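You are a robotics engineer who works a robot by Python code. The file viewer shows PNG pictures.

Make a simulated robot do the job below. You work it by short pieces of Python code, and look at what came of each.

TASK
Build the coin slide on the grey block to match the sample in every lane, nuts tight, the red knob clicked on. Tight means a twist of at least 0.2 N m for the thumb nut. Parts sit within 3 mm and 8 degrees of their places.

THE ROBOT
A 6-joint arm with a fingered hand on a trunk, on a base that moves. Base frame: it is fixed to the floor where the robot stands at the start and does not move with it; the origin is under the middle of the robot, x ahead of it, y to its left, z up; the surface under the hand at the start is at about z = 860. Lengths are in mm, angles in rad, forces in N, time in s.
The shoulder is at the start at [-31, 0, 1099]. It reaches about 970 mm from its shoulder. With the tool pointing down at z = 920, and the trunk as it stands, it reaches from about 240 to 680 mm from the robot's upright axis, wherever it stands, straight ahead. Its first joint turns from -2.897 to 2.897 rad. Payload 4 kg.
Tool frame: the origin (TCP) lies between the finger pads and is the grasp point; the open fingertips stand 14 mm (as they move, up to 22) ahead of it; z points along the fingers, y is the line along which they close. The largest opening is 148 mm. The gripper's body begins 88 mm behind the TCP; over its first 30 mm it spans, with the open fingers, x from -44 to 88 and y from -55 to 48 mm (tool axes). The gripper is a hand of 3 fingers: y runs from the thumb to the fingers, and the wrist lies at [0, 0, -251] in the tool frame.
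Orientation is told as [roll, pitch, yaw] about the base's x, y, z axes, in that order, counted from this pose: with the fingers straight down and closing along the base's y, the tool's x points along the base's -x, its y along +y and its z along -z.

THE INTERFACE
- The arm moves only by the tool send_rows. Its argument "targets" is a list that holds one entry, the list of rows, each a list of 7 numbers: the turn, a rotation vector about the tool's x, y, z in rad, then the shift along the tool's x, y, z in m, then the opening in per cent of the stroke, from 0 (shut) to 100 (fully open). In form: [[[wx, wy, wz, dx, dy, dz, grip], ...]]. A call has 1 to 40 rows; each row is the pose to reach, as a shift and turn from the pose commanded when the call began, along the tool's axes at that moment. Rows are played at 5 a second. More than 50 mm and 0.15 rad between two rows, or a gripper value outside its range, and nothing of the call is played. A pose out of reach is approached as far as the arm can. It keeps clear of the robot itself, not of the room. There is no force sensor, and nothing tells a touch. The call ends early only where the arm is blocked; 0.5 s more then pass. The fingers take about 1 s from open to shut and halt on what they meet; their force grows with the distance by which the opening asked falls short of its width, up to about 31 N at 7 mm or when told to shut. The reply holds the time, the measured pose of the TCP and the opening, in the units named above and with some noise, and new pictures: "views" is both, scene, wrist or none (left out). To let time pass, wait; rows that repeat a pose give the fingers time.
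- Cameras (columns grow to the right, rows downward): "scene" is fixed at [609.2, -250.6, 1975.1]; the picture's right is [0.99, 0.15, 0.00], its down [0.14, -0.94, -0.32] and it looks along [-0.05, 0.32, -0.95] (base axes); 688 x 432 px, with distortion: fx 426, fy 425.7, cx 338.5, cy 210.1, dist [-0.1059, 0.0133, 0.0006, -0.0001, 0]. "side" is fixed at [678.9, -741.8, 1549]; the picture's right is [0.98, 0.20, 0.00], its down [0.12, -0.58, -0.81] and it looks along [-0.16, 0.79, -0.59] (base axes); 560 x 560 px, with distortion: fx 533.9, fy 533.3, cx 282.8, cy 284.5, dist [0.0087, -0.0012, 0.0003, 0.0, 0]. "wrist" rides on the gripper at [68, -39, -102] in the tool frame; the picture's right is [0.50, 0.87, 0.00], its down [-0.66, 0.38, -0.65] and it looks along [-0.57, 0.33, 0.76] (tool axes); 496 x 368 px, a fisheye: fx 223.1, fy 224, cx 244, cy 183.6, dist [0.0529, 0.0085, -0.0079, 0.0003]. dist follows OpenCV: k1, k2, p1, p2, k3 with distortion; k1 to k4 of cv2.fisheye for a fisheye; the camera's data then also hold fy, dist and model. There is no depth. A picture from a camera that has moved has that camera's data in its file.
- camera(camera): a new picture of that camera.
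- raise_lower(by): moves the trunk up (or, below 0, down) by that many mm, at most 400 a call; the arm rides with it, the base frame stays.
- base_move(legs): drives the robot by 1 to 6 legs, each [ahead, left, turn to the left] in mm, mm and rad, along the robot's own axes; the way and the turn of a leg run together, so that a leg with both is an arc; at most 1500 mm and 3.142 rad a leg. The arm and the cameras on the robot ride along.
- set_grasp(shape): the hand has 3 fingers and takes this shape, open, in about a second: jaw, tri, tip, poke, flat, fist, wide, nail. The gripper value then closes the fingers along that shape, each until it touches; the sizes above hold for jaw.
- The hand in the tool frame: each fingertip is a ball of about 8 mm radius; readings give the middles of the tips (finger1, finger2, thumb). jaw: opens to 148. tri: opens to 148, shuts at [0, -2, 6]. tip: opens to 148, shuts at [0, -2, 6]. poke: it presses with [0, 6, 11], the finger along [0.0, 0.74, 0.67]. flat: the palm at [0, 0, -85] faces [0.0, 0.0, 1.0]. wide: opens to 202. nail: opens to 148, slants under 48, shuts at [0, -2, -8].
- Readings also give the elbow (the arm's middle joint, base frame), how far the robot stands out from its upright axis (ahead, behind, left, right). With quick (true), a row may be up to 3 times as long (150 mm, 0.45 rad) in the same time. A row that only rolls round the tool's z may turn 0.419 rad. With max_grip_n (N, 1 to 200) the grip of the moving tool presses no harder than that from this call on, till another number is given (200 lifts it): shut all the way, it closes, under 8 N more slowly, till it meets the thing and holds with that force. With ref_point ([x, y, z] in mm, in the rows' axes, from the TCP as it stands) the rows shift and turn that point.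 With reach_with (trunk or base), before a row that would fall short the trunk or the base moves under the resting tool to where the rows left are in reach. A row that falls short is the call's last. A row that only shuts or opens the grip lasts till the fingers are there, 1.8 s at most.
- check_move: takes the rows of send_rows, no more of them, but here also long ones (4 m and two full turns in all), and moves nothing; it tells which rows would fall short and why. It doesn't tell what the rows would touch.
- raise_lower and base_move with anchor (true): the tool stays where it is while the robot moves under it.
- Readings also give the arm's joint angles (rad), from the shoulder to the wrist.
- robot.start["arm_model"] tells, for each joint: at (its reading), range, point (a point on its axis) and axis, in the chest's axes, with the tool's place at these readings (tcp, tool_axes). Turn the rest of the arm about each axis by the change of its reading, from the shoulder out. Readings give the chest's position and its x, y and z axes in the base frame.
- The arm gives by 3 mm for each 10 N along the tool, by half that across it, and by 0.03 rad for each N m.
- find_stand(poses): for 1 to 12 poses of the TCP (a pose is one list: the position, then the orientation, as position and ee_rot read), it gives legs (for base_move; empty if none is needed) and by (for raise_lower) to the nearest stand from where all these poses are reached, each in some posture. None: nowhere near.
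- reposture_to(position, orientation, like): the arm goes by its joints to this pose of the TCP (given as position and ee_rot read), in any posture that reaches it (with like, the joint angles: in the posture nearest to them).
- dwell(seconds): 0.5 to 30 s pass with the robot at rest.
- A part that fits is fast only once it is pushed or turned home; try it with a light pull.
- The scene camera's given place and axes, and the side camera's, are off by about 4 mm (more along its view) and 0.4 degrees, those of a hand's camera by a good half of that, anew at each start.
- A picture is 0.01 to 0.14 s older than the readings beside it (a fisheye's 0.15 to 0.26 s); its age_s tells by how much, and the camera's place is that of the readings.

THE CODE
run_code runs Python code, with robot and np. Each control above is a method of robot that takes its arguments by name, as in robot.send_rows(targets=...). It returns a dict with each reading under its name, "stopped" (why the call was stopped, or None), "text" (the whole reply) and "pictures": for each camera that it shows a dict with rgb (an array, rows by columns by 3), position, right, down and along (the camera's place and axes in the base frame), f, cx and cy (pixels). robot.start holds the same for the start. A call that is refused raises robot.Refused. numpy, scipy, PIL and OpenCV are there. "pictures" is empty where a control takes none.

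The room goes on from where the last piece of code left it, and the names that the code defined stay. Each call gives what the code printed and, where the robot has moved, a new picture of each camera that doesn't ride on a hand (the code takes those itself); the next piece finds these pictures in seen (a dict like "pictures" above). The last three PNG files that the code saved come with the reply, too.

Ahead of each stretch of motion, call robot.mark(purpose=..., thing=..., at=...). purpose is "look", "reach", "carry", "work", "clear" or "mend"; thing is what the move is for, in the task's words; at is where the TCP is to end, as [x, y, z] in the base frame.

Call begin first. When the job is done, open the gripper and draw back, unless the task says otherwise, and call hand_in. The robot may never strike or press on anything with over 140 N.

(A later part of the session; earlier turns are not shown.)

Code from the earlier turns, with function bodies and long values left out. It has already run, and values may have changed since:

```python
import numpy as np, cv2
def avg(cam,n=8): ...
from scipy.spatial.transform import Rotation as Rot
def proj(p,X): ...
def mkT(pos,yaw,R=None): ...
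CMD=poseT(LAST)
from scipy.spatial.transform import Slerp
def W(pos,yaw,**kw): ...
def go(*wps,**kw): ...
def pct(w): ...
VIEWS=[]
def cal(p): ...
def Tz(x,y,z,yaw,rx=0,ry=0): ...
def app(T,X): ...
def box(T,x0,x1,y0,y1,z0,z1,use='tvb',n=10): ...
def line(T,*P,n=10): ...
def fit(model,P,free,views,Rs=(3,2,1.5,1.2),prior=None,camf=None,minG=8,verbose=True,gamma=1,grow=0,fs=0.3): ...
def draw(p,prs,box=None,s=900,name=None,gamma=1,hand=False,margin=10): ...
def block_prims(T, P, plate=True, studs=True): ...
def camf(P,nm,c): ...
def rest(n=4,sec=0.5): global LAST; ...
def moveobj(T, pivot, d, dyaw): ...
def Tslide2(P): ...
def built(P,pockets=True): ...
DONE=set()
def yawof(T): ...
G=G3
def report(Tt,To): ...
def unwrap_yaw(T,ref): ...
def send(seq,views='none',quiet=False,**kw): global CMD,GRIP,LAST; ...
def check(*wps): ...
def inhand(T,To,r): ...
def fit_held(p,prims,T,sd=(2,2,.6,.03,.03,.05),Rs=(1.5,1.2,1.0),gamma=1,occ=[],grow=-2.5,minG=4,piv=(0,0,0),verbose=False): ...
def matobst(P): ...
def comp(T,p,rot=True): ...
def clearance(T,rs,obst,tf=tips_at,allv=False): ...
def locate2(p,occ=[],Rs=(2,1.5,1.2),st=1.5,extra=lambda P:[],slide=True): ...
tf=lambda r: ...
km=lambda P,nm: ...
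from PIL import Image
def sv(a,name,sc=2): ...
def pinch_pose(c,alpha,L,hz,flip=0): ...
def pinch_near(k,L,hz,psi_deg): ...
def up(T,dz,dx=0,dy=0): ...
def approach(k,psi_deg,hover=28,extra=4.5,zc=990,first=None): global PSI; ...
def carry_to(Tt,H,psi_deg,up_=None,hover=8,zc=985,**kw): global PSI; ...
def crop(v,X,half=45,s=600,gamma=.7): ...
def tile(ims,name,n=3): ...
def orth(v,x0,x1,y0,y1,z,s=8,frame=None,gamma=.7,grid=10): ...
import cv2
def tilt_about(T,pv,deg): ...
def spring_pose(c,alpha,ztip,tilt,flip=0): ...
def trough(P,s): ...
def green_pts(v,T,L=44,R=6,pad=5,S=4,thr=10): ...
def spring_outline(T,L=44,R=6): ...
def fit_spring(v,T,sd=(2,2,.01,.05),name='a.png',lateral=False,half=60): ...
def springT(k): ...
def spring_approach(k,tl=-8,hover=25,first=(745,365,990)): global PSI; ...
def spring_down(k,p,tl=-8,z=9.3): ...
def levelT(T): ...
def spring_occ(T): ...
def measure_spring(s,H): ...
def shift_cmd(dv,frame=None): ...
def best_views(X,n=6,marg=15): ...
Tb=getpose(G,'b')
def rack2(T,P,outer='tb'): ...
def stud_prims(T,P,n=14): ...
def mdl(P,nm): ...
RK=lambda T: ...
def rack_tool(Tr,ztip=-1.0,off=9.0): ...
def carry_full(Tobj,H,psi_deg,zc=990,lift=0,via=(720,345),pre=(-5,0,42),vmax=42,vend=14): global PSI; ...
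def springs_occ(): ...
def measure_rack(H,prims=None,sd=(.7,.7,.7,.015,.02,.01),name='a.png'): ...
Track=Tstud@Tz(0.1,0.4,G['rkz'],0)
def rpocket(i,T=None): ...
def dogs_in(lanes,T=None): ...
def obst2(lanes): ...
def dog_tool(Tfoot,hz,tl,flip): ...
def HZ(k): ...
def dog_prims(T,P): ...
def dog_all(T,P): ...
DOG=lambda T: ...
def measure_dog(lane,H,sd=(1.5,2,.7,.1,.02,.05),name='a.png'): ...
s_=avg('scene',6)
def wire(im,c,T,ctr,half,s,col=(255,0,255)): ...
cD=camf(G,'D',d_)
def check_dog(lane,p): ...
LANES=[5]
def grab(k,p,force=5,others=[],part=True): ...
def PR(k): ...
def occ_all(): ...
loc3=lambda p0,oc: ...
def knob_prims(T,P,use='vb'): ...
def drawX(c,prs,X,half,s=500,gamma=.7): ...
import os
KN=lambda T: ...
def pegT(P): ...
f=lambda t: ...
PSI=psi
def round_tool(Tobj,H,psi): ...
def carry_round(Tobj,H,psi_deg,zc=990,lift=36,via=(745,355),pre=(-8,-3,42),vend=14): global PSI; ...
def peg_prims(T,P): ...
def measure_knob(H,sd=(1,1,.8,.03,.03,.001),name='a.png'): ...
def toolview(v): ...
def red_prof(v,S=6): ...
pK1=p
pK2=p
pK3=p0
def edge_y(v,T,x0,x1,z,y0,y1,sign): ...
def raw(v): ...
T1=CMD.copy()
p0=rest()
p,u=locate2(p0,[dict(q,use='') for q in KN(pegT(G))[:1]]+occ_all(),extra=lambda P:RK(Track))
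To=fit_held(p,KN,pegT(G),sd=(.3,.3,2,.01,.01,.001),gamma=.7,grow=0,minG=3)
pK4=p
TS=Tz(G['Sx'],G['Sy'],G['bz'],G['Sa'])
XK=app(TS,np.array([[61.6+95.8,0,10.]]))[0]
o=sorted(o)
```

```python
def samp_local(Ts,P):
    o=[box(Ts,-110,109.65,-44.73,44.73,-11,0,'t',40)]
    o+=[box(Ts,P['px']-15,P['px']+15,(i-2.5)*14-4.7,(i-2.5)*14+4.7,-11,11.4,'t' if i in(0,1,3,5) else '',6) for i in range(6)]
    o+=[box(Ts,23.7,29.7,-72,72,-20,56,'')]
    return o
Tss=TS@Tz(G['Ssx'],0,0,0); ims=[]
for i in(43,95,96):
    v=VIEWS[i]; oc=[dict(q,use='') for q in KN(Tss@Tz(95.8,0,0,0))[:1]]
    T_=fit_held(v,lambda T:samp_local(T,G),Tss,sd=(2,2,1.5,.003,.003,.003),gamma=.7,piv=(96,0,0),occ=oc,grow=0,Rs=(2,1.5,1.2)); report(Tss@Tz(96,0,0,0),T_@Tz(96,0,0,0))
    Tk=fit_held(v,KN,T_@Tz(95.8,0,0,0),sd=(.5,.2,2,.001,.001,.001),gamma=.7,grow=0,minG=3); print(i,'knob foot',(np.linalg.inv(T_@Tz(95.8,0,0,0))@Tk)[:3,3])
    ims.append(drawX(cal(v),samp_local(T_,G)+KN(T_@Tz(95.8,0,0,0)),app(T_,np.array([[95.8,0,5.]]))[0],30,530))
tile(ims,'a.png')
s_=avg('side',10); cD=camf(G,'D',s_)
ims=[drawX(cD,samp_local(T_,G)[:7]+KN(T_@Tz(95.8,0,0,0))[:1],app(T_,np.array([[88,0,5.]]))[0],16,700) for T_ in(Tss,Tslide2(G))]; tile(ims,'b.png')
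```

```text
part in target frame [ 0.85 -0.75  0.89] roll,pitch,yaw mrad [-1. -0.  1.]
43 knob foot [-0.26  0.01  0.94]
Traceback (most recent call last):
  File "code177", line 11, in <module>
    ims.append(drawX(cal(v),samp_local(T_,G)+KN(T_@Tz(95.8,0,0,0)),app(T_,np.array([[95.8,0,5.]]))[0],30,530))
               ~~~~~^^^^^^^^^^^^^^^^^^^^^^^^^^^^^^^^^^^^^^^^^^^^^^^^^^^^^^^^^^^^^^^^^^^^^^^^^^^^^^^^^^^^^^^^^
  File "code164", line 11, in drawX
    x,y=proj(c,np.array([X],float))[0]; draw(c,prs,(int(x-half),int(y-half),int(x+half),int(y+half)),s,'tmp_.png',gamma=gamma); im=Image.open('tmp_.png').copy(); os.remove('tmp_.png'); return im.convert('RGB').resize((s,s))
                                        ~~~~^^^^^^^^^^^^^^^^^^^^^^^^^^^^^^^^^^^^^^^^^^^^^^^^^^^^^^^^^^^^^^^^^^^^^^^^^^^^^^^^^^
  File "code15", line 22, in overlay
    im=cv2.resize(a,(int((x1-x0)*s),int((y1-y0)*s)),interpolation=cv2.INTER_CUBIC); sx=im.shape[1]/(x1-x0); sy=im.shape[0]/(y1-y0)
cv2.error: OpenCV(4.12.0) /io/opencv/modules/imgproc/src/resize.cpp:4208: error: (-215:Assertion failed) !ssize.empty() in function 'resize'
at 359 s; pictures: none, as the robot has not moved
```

```python
def drawX(c,prs,X,half,s=500,gamma=.7):
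    x,y=proj(c,np.array([X],float))[0]; Hh,Ww=c['rgb'].shape[:2]; x=np.clip(x,half,Ww-half-1); y=np.clip(y,half,Hh-half-1)
    draw(c,prs,(int(x-half),int(y-half),int(x+half),int(y+half)),s,'tmp_.png',gamma=gamma); im=Image.open('tmp_.png').copy(); os.remove('tmp_.png'); return im.convert('RGB').resize((s,s))
ims=[]
for i in(43,95,96):
    v=VIEWS[i]; oc=[dict(q,use='') for q in KN(Tss@Tz(95.8,0,0,0))[:1]]
    T_=fit_held(v,lambda T:samp_local(T,G),Tss,sd=(2,2,1.5,.003,.003,.003),gamma=.7,piv=(96,0,0),occ=oc,grow=0,Rs=(2,1.5,1.2)); report(Tss@Tz(96,0,0,0),T_@Tz(96,0,0,0))
    Tk=fit_held(v,KN,T_@Tz(95.8,0,0,0),sd=(.5,.2,2,.001,.001,.001),gamma=.7,grow=0,minG=3); print(i,'knob foot',(np.linalg.inv(T_@Tz(95.8,0,0,0))@Tk)[:3,3])
    ims.append(drawX(cal(v),samp_local(T_,G)+KN(T_@Tz(95.8,0,0,0)),app(T_,np.array([[95.8,0,5.]]))[0],30,530))
tile(ims,'a.png')
s_=avg('side',10); cD=camf(G,'D',s_)
ims=[drawX(cD,samp_local(T_,G)[:7]+KN(T_@Tz(95.8,0,0,0))[:1],app(T_,np.array([[88,0,5.]]))[0],16,700) for T_ in(Tss,Tslide2(G))]; tile(ims,'b.png')
```

```text
part in target frame [ 0.85 -0.75  0.89] roll,pitch,yaw mrad [-1. -0.  1.]
43 knob foot [-0.26  0.01  0.94]
part in target frame [ 0.29 -0.16  1.7 ] roll,pitch,yaw mrad [-2. -0. -2.]
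95 knob foot [-0.36 -0.    0.83]
part in target frame [0.75 0.04 1.11] roll,pitch,yaw mrad [-3.  0. -0.]
96 knob foot [-0.09 -0.01  0.79]
at 359 s; pictures: a.png, b.png
```

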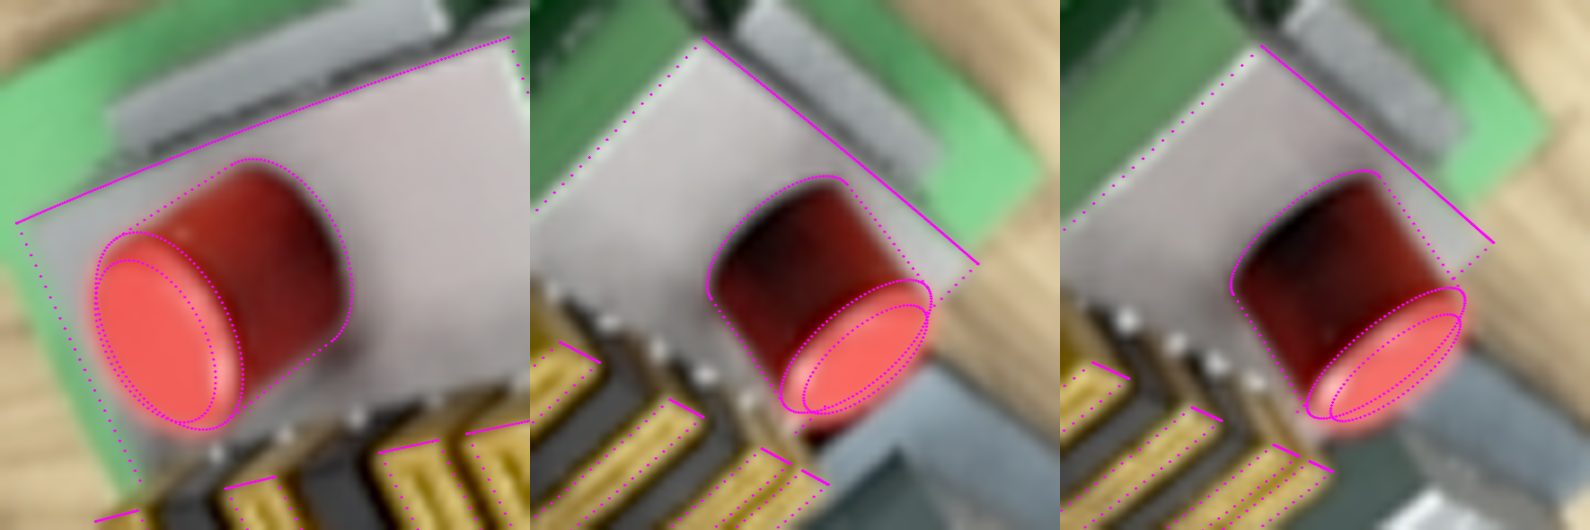

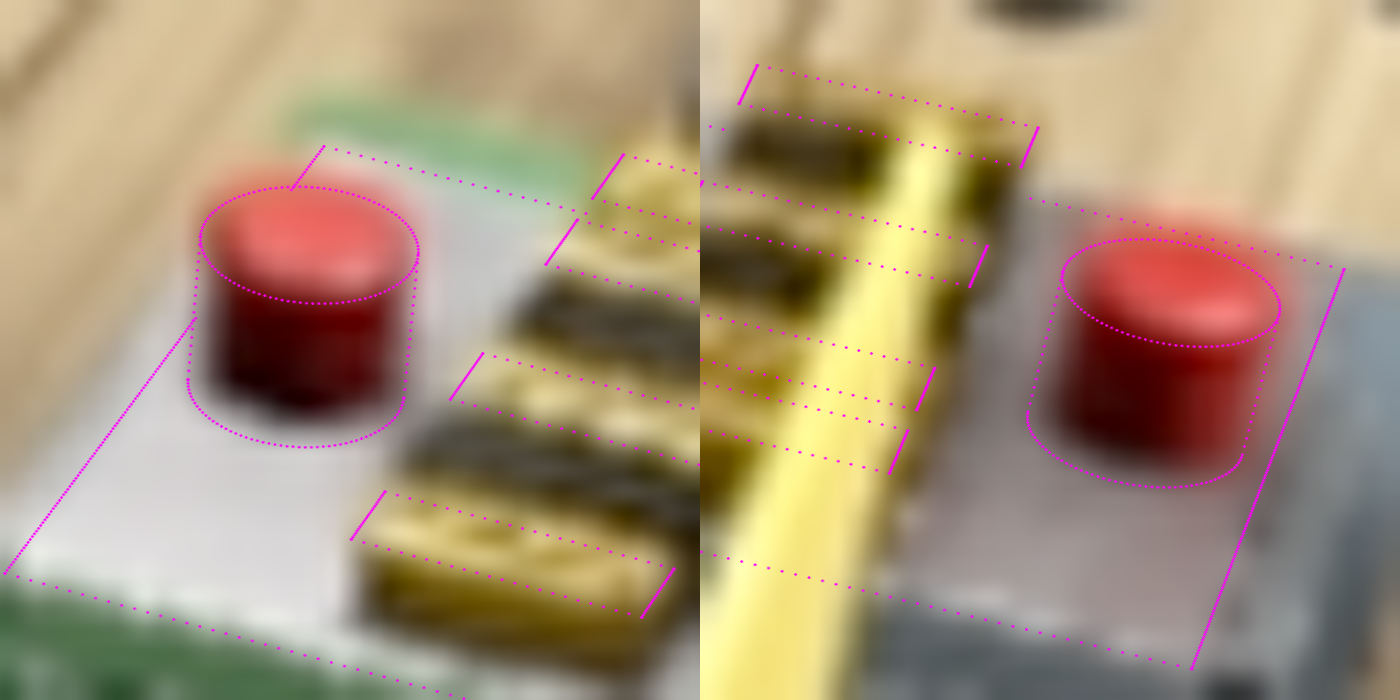

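```python
TF=Tz(G['Fx'],G['Fy'],G['Fz'],G['Fa'])
def side_frame(T,x):  # plane x=const of T; picture's x = T's y, picture's y = T's z
    M=np.eye(4); M[:3,:3]=np.array([[0,0,1],[1,0,0],[0,1,0.]]); M[0,3]=x; return T@M
o=[]
for i,v in enumerate(VIEWS):
    if 'T' not in v: continue
    c=cal(v); X=app(TF,np.array([[0,0,-35.]])); px=proj(c,X)[0]; cp=app(np.linalg.inv(TF),np.array([c['position']]))[0]
    if 10<px[0]<486 and 10<px[1]<300 and (X[0]-c['position'])@np.array(c['along'])>0 and np.linalg.norm(cp)<330 and abs(cp[0])>40: o.append((i,cp.round().tolist(),px.round().tolist()))
print(o)
tile([orth(VIEWS[i],-85,85,-85,10,0,3.1,frame=side_frame(TF,3*np.sign(cp[0])),gamma=.7,grid=20) for i,cp,_ in o[:12]],'a.png',3)
TSf=TS@Tz(G['Sfx'],0,G['Sfz'],0); o=[]
for i,v in enumerate(VIEWS):
    if 'T' not in v: continue
    c=cal(v); X=app(TSf,np.array([[0,0,-35.]])); px=proj(c,X)[0]; cp=app(np.linalg.inv(TSf),np.array([c['position']]))[0]
    if 10<px[0]<486 and 10<px[1]<300 and (X[0]-c['position'])@np.array(c['along'])>0 and np.linalg.norm(cp)<330 and abs(cp[0])>50: o.append((i,cp.round().tolist(),px.round().tolist()))
print(o)
o=sorted(o,key=lambda q:-abs(q[1][0])/np.linalg.norm(q[1])**2)
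tile([orth(VIEWS[i],-85,85,-85,10,0,3.1,frame=side_frame(TSf,3*np.sign(cp[0])),gamma=.7,grid=20) for i,cp,_ in o[:12]],'b.png',3)
```

```text
[(5, [56.0, -197.0, 104.0], [469.0, 115.0]), (19, [95.0, -56.0, 126.0], [373.0, 92.0]), (51, [109.0, 31.0, 86.0], [95.0, 129.0]), (52, [111.0, 28.0, 57.0], [70.0, 151.0]), (64, [149.0, 63.0, 65.0], [32.0, 136.0]), (65, [148.0, 64.0, 41.0], [11.0, 160.0]), (67, [148.0, 64.0, 71.0], [37.0, 131.0]), (71, [149.0, 112.0, 64.0], [64.0, 183.0]), (72, [149.0, 114.0, 41.0], [51.0, 206.0]), (73, [147.0, 114.0, 72.0], [67.0, 175.0]), (85, [91.0, 129.0, 79.0], [186.0, 207.0]), (86, [92.0, 124.0, 50.0], [178.0, 232.0]), (87, [93.0, 126.0, 51.0], [178.0, 233.0]), (101, [-98.0, -132.0, 80.0], [454.0, 133.0]), (102, [-99.0, -156.0, 54.0], [452.0, 199.0])]
[(15, [-208.0, -214.0, 72.0], [420.0, 254.0]), (16, [-204.0, -211.0, 72.0], [418.0, 254.0]), (17, [-206.0, -211.0, 64.0], [419.0, 261.0]), (18, [-198.0, -217.0, 116.0], [390.0, 234.0]), (24, [-138.0, -271.0, 78.0], [144.0, 283.0]), (25, [-139.0, -262.0, 74.0], [145.0, 298.0]), (27, [-132.0, -266.0, 107.0], [157.0, 265.0]), (30, [-138.0, -255.0, 81.0], [142.0, 277.0]), (31, [-136.0, -252.0, 69.0], [133.0, 282.0]), (32, [-134.0, -253.0, 65.0], [133.0, 287.0]), (33, [-126.0, -252.0, 68.0], [133.0, 291.0]), (34, [-128.0, -251.0, 65.0], [131.0, 292.0]), (35, [-128.0, -251.0, 108.0], [146.0, 255.0]), (43, [105.0, -197.0, 98.0], [50.0, 182.0]), (44, [107.0, -194.0, 71.0], [38.0, 205.0]), (45, [-129.0, -254.0, 85.0], [137.0, 278.0]), (46, [-125.0, -253.0, 74.0], [129.0, 283.0]), (47, [-124.0, -252.0, 67.0], [125.0, 288.0]), (48, [-124.0, -253.0, 68.0], [126.0, 287.0]), (49, [-125.0, -251.0, 66.0], [124.0, 288.0]), (50, [-125.0, -250.0, 111.0], [139.0, 250.0]), (53, [-138.0, -240.0, 88.0], [135.0, 264.0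]), (54, [-135.0, -240.0, 75.0], [136.0, 275.0]), (55, [-136.0, -240.0, 66.0], [131.0, 280.0]), (56, [-130.0, -234.0, 109.0], [143.0, 248.0]), (57, [132.0, 235.0, 81.0], [478.0, 199.0]), (60, [-134.0, -227.0, 87.0], [131.0, 260.0]), (61, [-136.0, -227.0, 76.0], [131.0, 270.0]), (62, [-136.0, -227.0, 66.0], [130.0, 277.0]), (63, [-133.0, -224.0, 110.0], [141.0, 245.0]), (74, [-66.0, -245.0, 73.0], [183.0, 250.0]), (75, [-66.0, -242.0, 62.0], [181.0, 258.0]), (76, [-62.0, -228.0, 117.0], [190.0, 242.0]), (95, [106.0, 243.0, 75.0], [402.0, 250.0]), (96, [105.0, 248.0, 46.0], [413.0, 272.0])]
at 359 s; pictures: a.png, b.png
```

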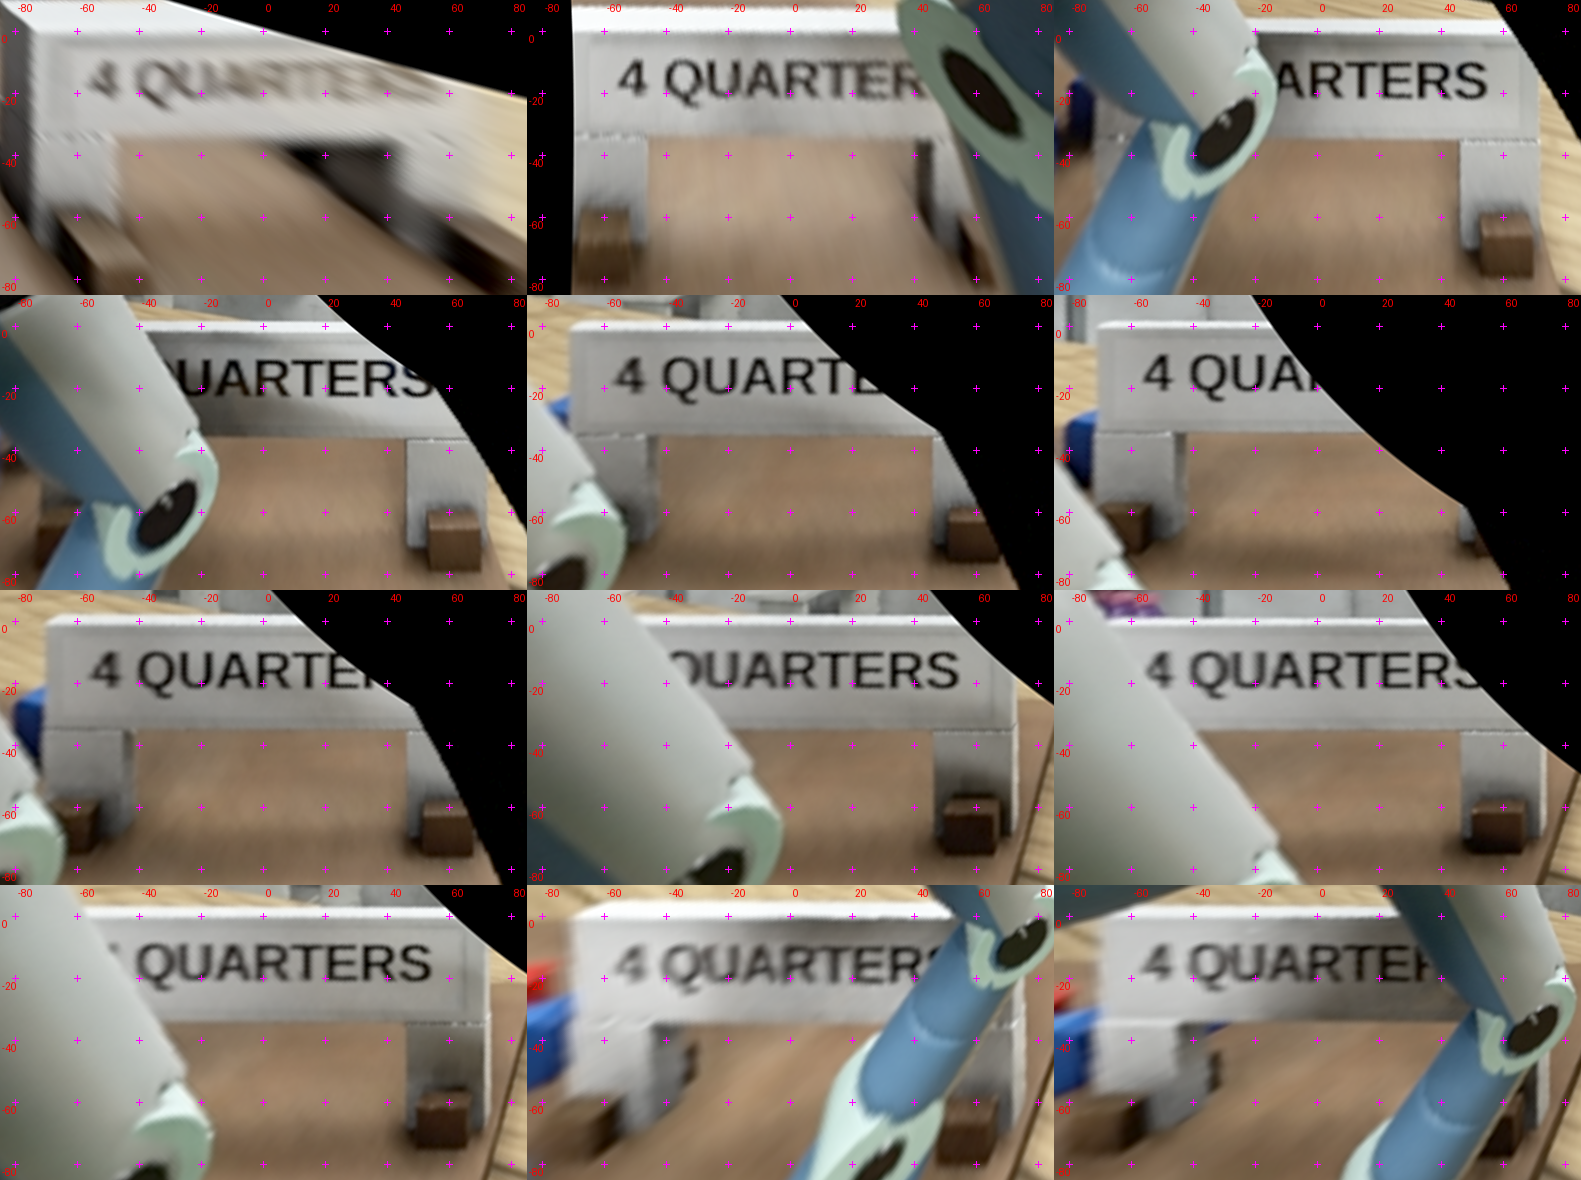

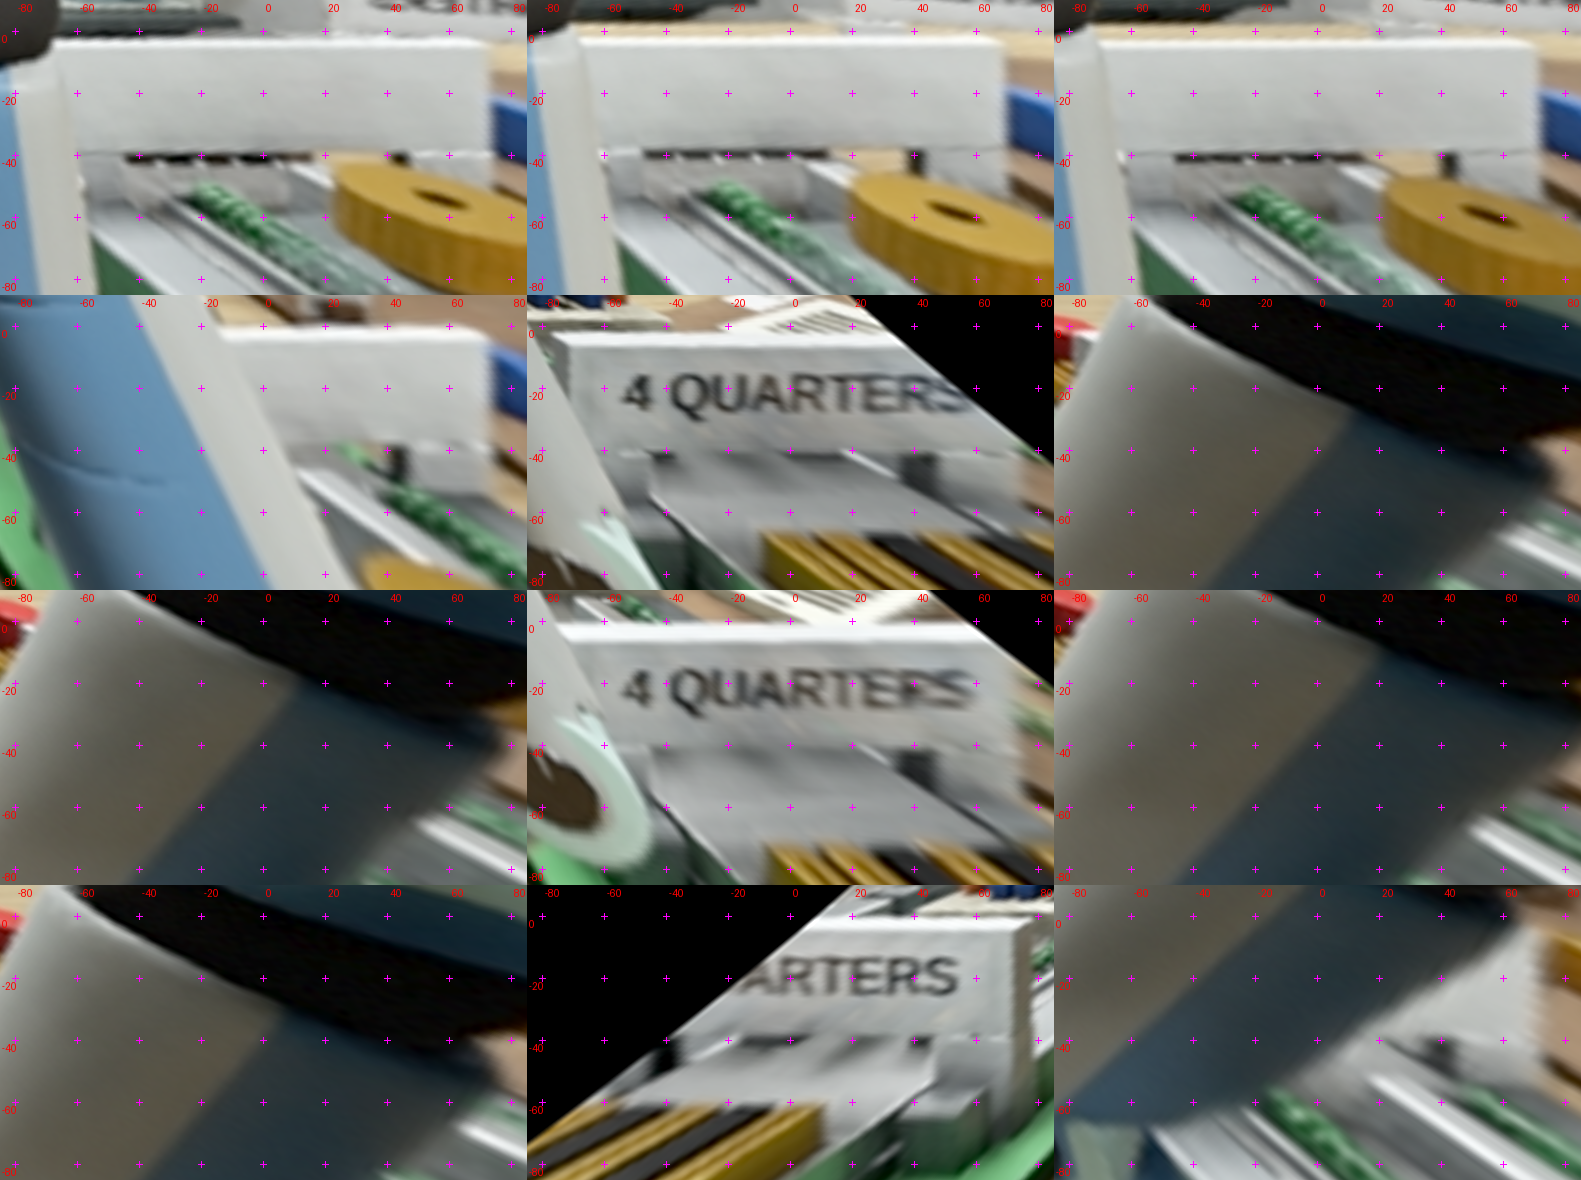

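```python
P=dict(G); P.update(fT=6.,fW=144.,fHt=70.,fB=35.,fI=47.)
def face_prims(T,P):
    t=P['fT']/2; w=P['fW']/2; h=P['fHt']; b=P['fB']; i=P['fI']
    o=[box(T,-t,t,-w,w,-b,0,'tv',24),box(T,-t,t,i,w,-h,-b,'vb',8),box(T,-t,t,-w,-i,-h,-b,'vb',8)]
    o+=[line(T,(s*t*1.02,-i,-b-.02),(s*t*1.02,i,-b-.02),n=16) for s in(-1,1)]
    return o
def holders(T): return [box(T,s*3.5 if s>0 else -9,9 if s>0 else -3.5,y-8,y+8,-70,-56,'') for s in(-1,1) for y in(-59.5,59.5)]
ii=[19,51,52,57,58,64,85,86,95,96,101,102]
vs={'WV%d'%i:VIEWS[i] for i in ii}
f=dict(Fx=1,Fy=1,Fz=1,Fa=.01,fT=.3,fW=1,fHt=1.5,fB=1.5,fI=1.5,Fp=.02); pr={}; P['Fp']=0.
for n in vs:
    for i in range(6): P['%s_%d'%(n,i)]=0; f['%s_%d'%(n,i)]=.7 if i<3 else 1.5; pr['%s_%d'%(n,i)]=0
TFf=lambda P:Tz(P['Fx'],P['Fy'],P['Fz'],P['Fa'],0,P['Fp'])
P=fit(lambda P,nm:face_prims(TFf(P),P)+holders(TFf(P)),P,f,vs,Rs=(3,2,1.5,1.2),camf=camf,prior=pr,verbose=False,gamma=.8,minG=4,grow=0)
print({k_:round(float(P[k_]),3) for k_ in f if k_[0]!='W'}); PF=P
draw(camf(P,'WV95',VIEWS[95]),face_prims(TFf(P),P),(60,0,420,160),1200,'a.png',gamma=.7)
G.update({k_:P[k_] for k_ in('Fx','Fy','Fz','Fa','fT','fW','fHt','fB','fI','Fp')})
ims=[]
for v in(pK2,pK3,pK4):
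    for s in(1,-1): ims.append(orth(v,78,104,s*58-15,s*58+15,0,14,frame=Tb,gamma=.7,grid=5))
tile(ims,'b.png',4); print([app(np.linalg.inv(Tb),np.array([cal(v)['position']]))[0] for v in(pK2,pK3,pK4)])
```

```text
{'Fx': 523.224, 'Fy': 37.542, 'Fz': 939.117, 'Fa': 0.001, 'fT': 5.859, 'fW': 143.758, 'fHt': 68.782, 'fB': 33.978, 'fI': 46.493, 'Fp': -0.001}
[array([ 77.43,   1.18, 120.15]), array([ 76.24,   2.53, 124.62]), array([ 71.18,   0.96, 175.26])]
at 359 s; pictures: a.png, b.png
```

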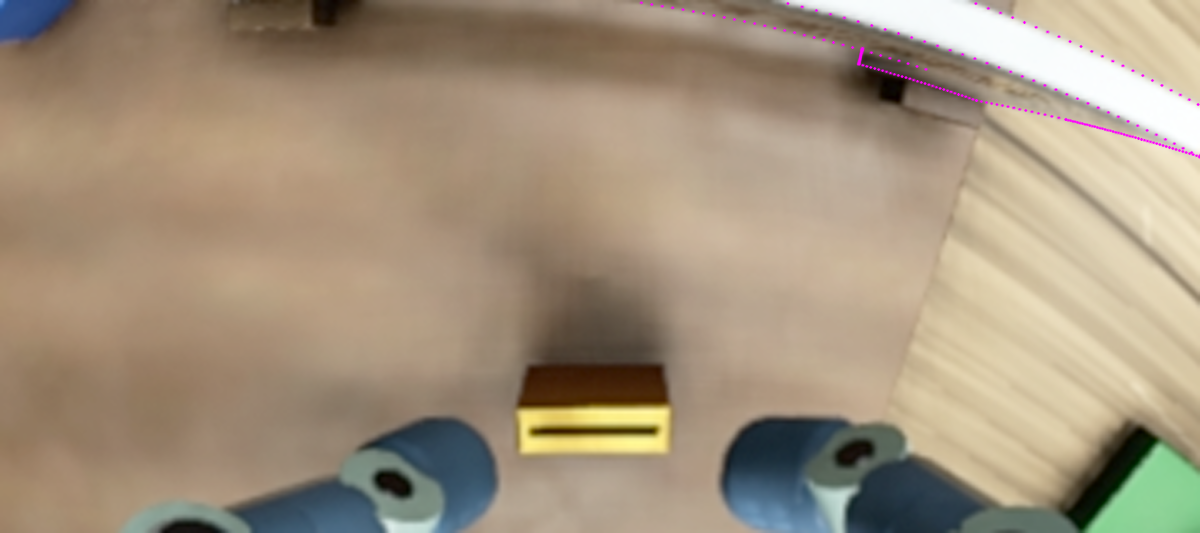

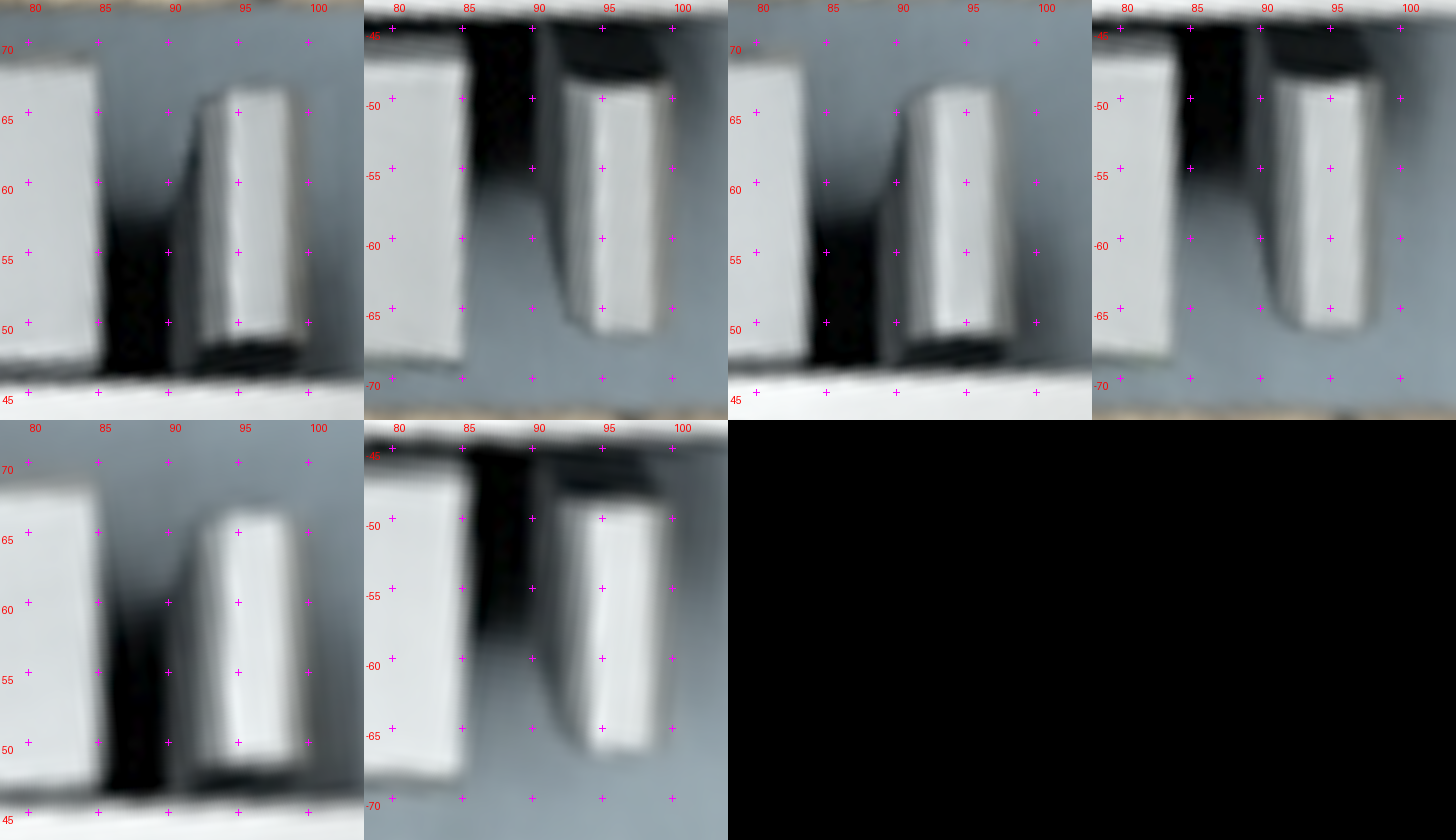

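```python
G.update(fT=5.95,fHt=69.5,fB=34.3,fI=46.6)
FP=lambda T:face_prims(T,G)
def face_tool(TF,zt=-13,off=3.7):
    a=np.arctan2(TF[1,0],TF[0,0]); return mkT(app(TF,np.array([[off,0,zt+6]]))[0],a-np.pi/2),a-np.pi/2
TF=Tz(G['Fx'],G['Fy'],G['Fz'],G['Fa']); Tg,psi=face_tool(TF); pg=Tg[:3,3]
ob=matobst(G); print(clearance(Tg,[22],{a:b for a,b in ob.items() if a!='F'}),clearance(Tg,[22],{'F':FP(TF)[:1]}))
y0=unwrap_yaw(CMD,PSI); f=lambda t:y0+(psi-y0)*t
wp=[W([790,375,1000],f(.2),b=90,g=pct(28)),W([pg[0]+30,pg[1]+70,1002],f(.92),b=50),dict(T=up(Tg,55),b=14),dict(T=up(Tg,32),v=16)]
check(*wp); robot.mark(purpose='reach',thing='face plate',at=pg.tolist()); go(*wp,quiet=True); PSI=psi
Wp=rest(); To=fit_held(Wp,FP,TF,sd=(1.5,1.5,1,.002,.01,.01),grow=0,occ=holders(TF),gamma=.8); report(TF,To)
draw(cal(Wp),FP(To),(100,10,400,270),1000,'a.png',gamma=.8)
```

```text
(79.5, 'D1', 'F2', 2, 22.0) (2.2, 'F', 'F2', 0, 22.0)
rest pos [527.39  37.94 963.89] rot [    4.04    -1.02 -1569.15] dev [ 0.47  0.4  -0.23] [-1.  -4.   0.2] w 29.6 [[19.3, 11.1, 6.1], [-20.1, 11.1, 6.1], [-1.2, -21.9, 5.3]]
part in target frame [-0.14 -0.38  0.41] roll,pitch,yaw mrad [-0. -1. -2.]
at 363 s; pictures: scene, side, a.png
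```

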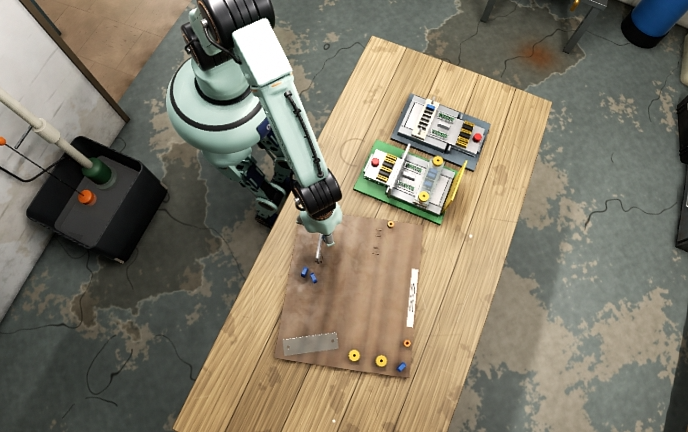

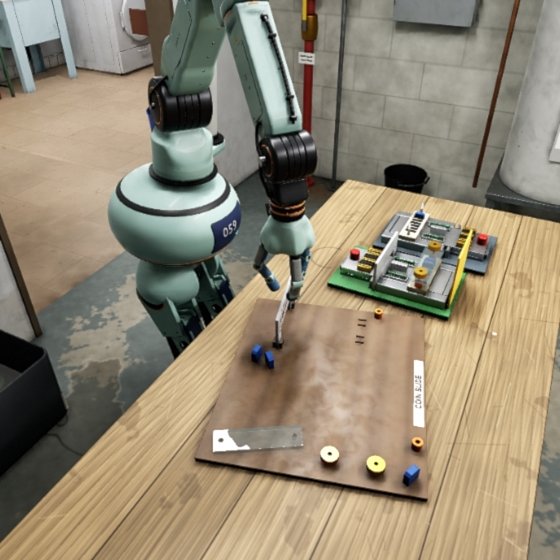

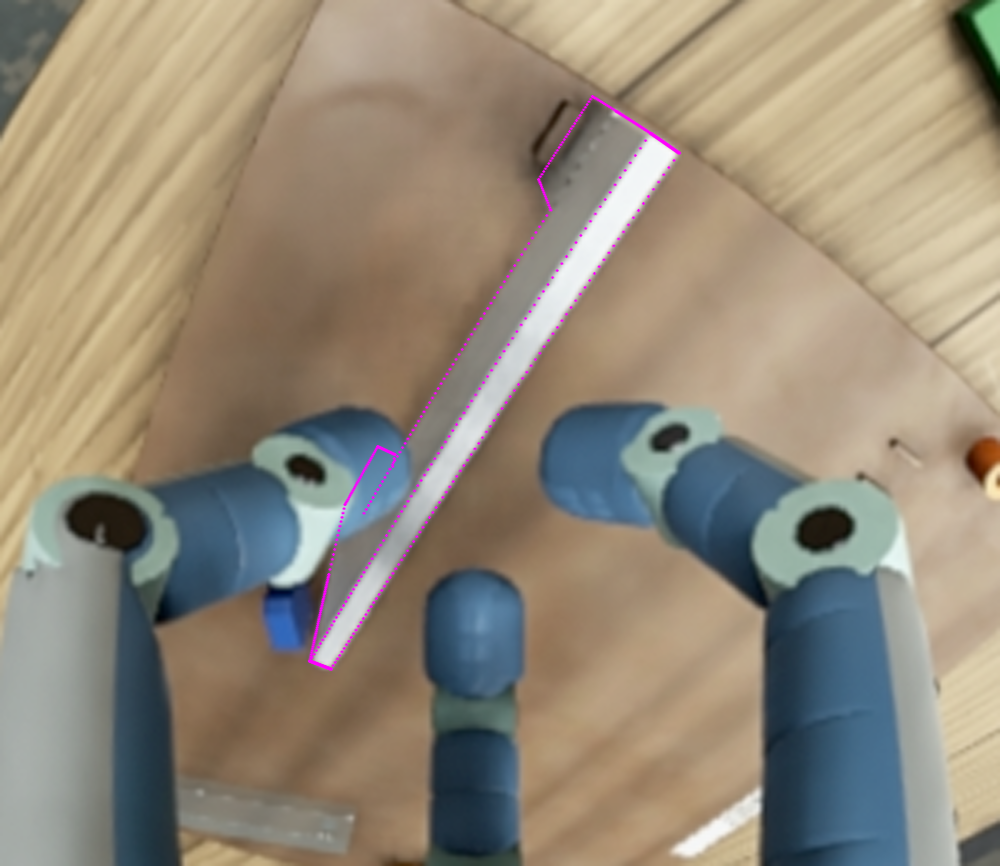

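```python
TF=levelT(To); Tg,psi=face_tool(TF,off=3.2)
T1=comp(Tg,Wp); T1[2,3]=Tg[2,3]-.3
go(dict(T=up(T1,14),v=9,b=4),dict(T=T1,v=6),quiet=True)
q=rest(); To=fit_held(q,FP,TF,sd=(1.5,1.5,1,.002,.01,.01),grow=-1,occ=holders(TF),gamma=.8); report(TF,To); tp=inhand(q['T'],To,q['r'])
assert abs((tp[0,0]+tp[1,0])/2*2+tp[2,0]-9.6)<5
send([(CMD.copy(),0),(CMD.copy(),0)],max_grip_n=10)
H=np.linalg.inv(q['T'])@To
Tface=Tb@Tz(88.9,0.3,G['bzb']+G['fHt'],0)
robot.mark(purpose='carry',thing='face plate',at=(Tface@np.linalg.inv(H))[:3,3].tolist())
go(dict(T=up(CMD,16),v=4,b=3),dict(T=up(CMD,36),v=10),quiet=True)
q3=rest(); To3=fit_held(q3,FP,q3['T']@H,sd=(1.5,1.5,1.5,.03,.05,.05),grow=-3,gamma=.8,piv=(0,0,-13)); report(q3['T']@H,To3); inhand(q3['T'],To3,q3['r'])
draw(cal(q3),FP(To3),(100,0,400,270),1000,'a.png',gamma=.8)
```

```text
rest pos [526.26  38.17 931.68] rot [   -4.92    -2.01 -1568.58] dev [ 0.45  1.41 -0.55] [-3.   0.9  2.5] w 29.6 [[19.3, 11.1, 6.1], [-20.1, 11.1, 6.1], [-1.2, -21.9, 5.3]]
part in target frame [ 0.52  0.1  -0.61] roll,pitch,yaw mrad [-0. -1.  2.]
tips in part frame F1,F2,T [[13.7, 20.2, -13.4], [13.7, -19.2, -13.4], [-19.3, -0.3, -12.4]]
t 366.7 pos [526.2, 37.9, 931.5] dev [ 0.39  1.14 -0.73] w 8.5 tips [[6.3, 4.1, 4.8], [-4.7, 3.7, 5.0], [-0.8, -14.1, 5.4]]
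rest pos [525.73  37.17 968.65] rot [   -4.55    -2.18 -1568.01] dev [-0.08  0.41  0.42] [-3.2  0.5  3.1] w 7.7 [[5.3, 4.4, 4.9], [-5.0, 3.5, 4.8], [-0.8, -14.1, 5.4]]
part in target frame [-3.04  0.    0.15] roll,pitch,yaw mrad [ -2. -47.  -2.]
tips in part frame F1,F2,T [[9.5, 6.2, -12.8], [8.6, -4.1, -12.6], [-9.0, 0.1, -12.3]]
at 369 s; pictures: scene, side, a.png
```

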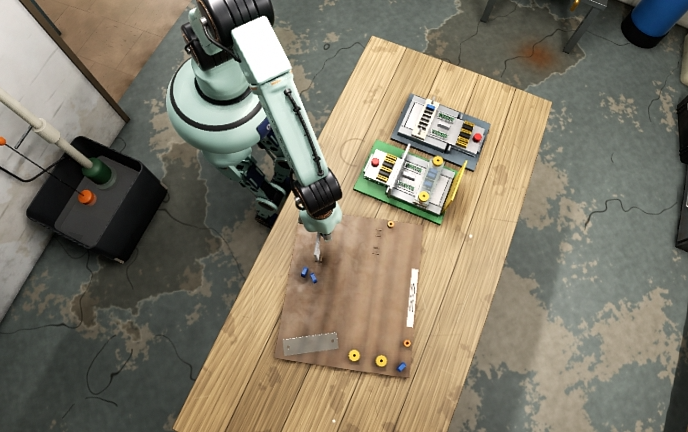

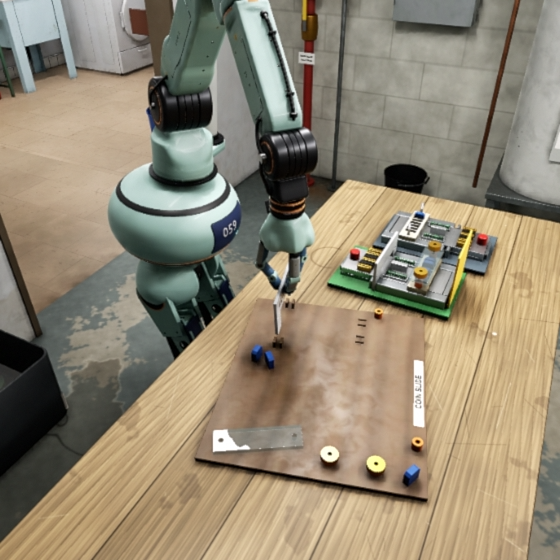

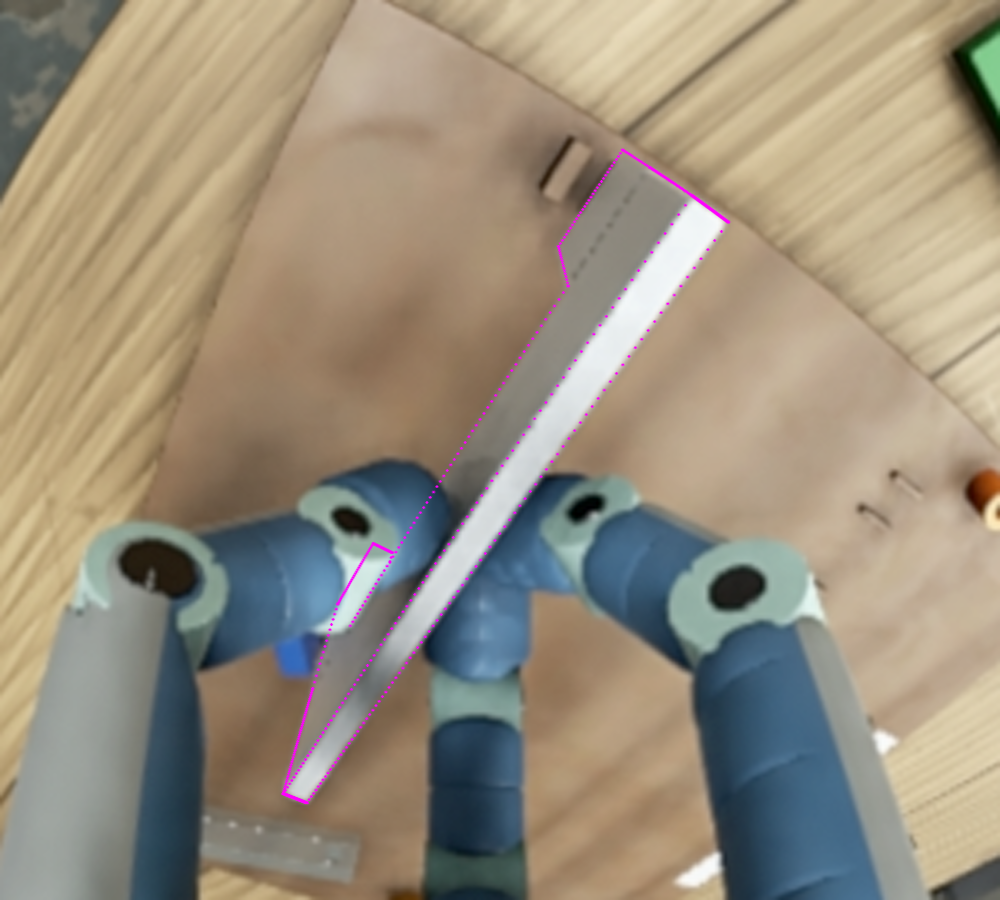

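```python
H=np.linalg.inv(q3['T'])@To3
Th=Tface@Tz(0,0,20.2+13,0)@np.linalg.inv(H); psi=PSI+(yawof(Th)-PSI+np.pi)%(2*np.pi)-np.pi; y0=unwrap_yaw(CMD,PSI); print(np.degrees(psi),Th[:3,3])
def mixT(A,B,t,pos):
    T=np.eye(4); T[:3,:3]=Slerp([0,1],Rot.from_matrix([A[:3,:3],B[:3,:3]]))(t).as_matrix(); T[:3,3]=pos; return T
p0=CMD[:3,3]
wp=[dict(T=mixT(CMD,Th,.1,[p0[0]+15,p0[1]+30,1028]),v=24,b=30),dict(T=mixT(CMD,Th,.8,[700,330,1032]),v=36,b=90),dict(T=up(Th,1030-Th[2,3],-6,-2),v=32,b=26),dict(T=Th,v=12)]
check(*wp); go(*wp,quiet=True); PSI=psi; DONE.add('F')
def occ_all(): return springs_occ()+[dict(q,use='') for q in dogs_in(LANES) if q['k']=='box']+[dict(q,use='') for q in KN(pegT(G))[:1]]
def measure_face(H,sd=(.7,.7,.7,.02,.03,.02),name='a.png'):
    p0=rest(); blk=[dict(q,use='') for q in block_prims(Tb,G,plate=False) if q['k']=='box']+[box(Tslide2(G),-110,110,-45,45,-11,0,'')]
    To=fit_held(p0,FP,p0['T']@H,sd=sd,grow=-3,gamma=.8,piv=(0,0,-13),occ=blk); print('slip',end=' '); report(p0['T']@H,To); H=np.linalg.inv(p0['T'])@To
    p,u=locate2(p0,[q for q in FP(To) if q['k']=='box']+occ_all(),extra=lambda P:RK(Track)); To=p['T']@H; d,e=report(Tface,To)
    ft=app(np.linalg.inv(Tb)@To,np.array([[0,59,-G['fHt']],[0,-59,-G['fHt']]])); print('feet in block frame',ft.round(2).tolist())
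    draw(cal(p),FP(To)+built(G)+RK(Track),(110,10,390,270),1200,name,gamma=1)
    return p,To,d,e,H,ft
p,To,d,e,H,ft=measure_face(H)
```

```text
-105.44525207417182 [856.53 402.28 968.37]
rest pos [856.75 402.98 968.7 ] rot [  -53.08    -0.52 -1839.27] dev [0.22 0.7  0.33] [-0.3  0.8  1.1] w 7.6 [[5.3, 4.4, 4.9], [-5.0, 3.5, 4.8], [-0.8, -14.1, 5.4]]
slip part in target frame [ 0.18 -0.26 -0.23] roll,pitch,yaw mrad [ 1.  7. -2.]
view shift [ 0.07  1.46  0.27  2.1  -2.   -1.82] slide 62.3 1.72 0.0035
part in target frame [-0.12  1.89 33.57] roll,pitch,yaw mrad [ 3.  6. -3.]
feet in block frame [[88.54, 61.4, 13.53], [88.21, -56.6, 13.17]]
at 375 s; pictures: scene, side, a.png
```

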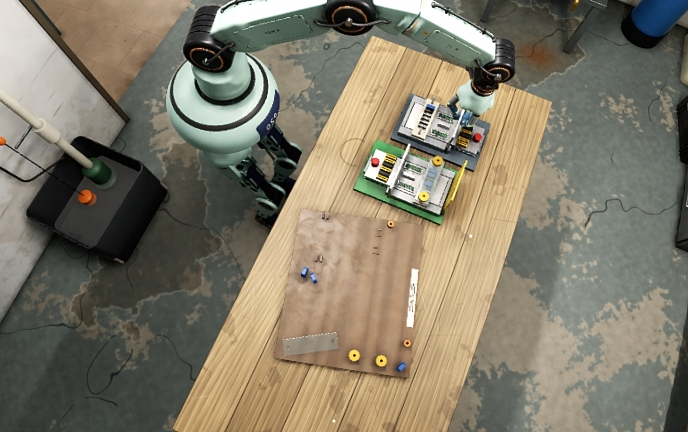

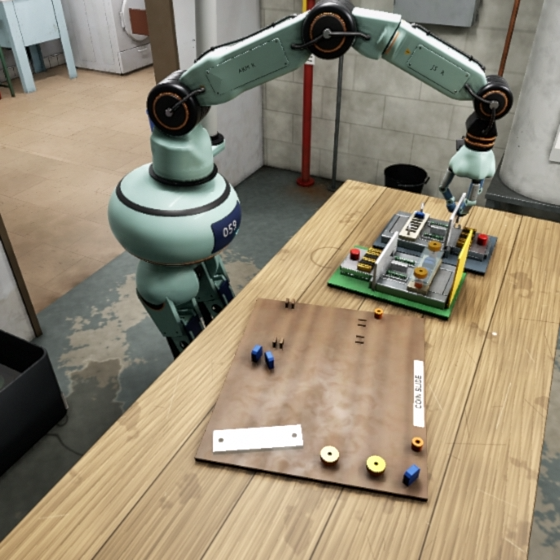

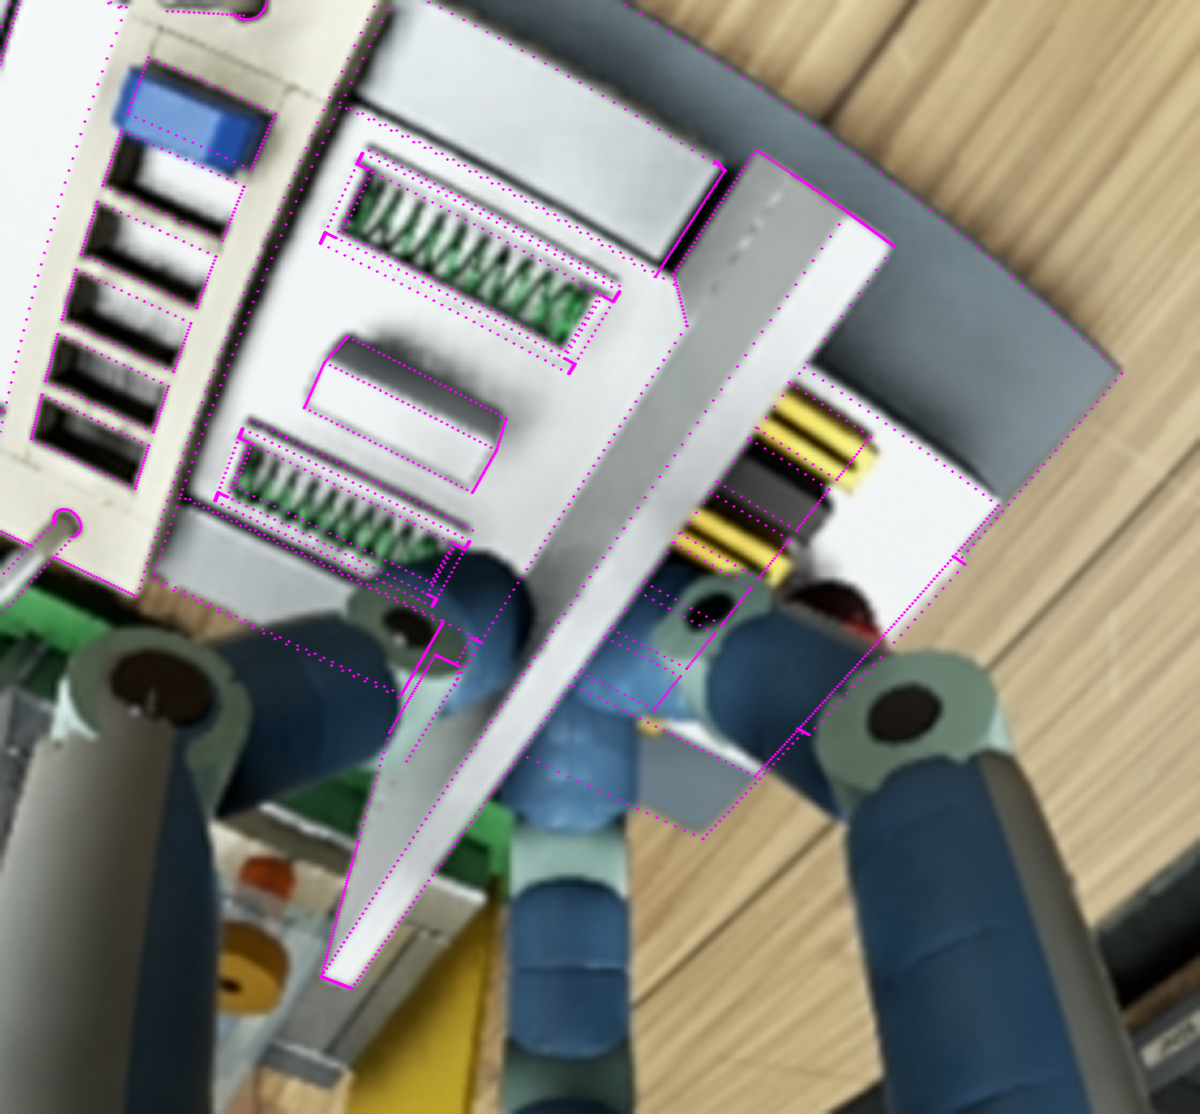

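```python
T1=moveobj(CMD,To[:3,3],Tb[:3,:3]@[0.5,-0.9,2.5-13.3],0.003)
go(dict(T=up(T1,6),v=3.5,b=2),dict(T=T1,v=3),quiet=True)
p,To,d,e,H,ft=measure_face(H)
tile([orth(p,76,100,38,76,0,20,frame=Tb,gamma=.8,grid=2),orth(p,76,100,-76,-38,0,20,frame=Tb,gamma=.6,grid=2)],'b.png')
print(app(np.linalg.inv(Tb),np.array([cal(p)['position']])))
```

```text
rest pos [855.99 401.03 956.99] rot [  -53.18    -0.8  -1839.04] dev [-0.79 -0.26 -0.58] [-0.6  0.9 -1.7] w 7.6 [[5.3, 4.4, 4.9], [-5.0, 3.5, 4.8], [-0.8, -14.1, 5.4]]
slip part in target frame [ 0.02  0.   -0.01] roll,pitch,yaw mrad [-0.  0.  0.]
view shift [ 0.62  1.52  0.1   2.29 -1.46 -1.7 ] slide 62.31 1.8 0.0034
part in target frame [ 0.2   0.01 21.67] roll,pitch,yaw mrad [ 3.  7. -2.]
feet in block frame [[88.78, 59.49, 1.6], [88.51, -58.51, 1.3]]
[[ 60.18  71.67 170.55]]
at 377 s; pictures: scene, side, a.png, b.png
```

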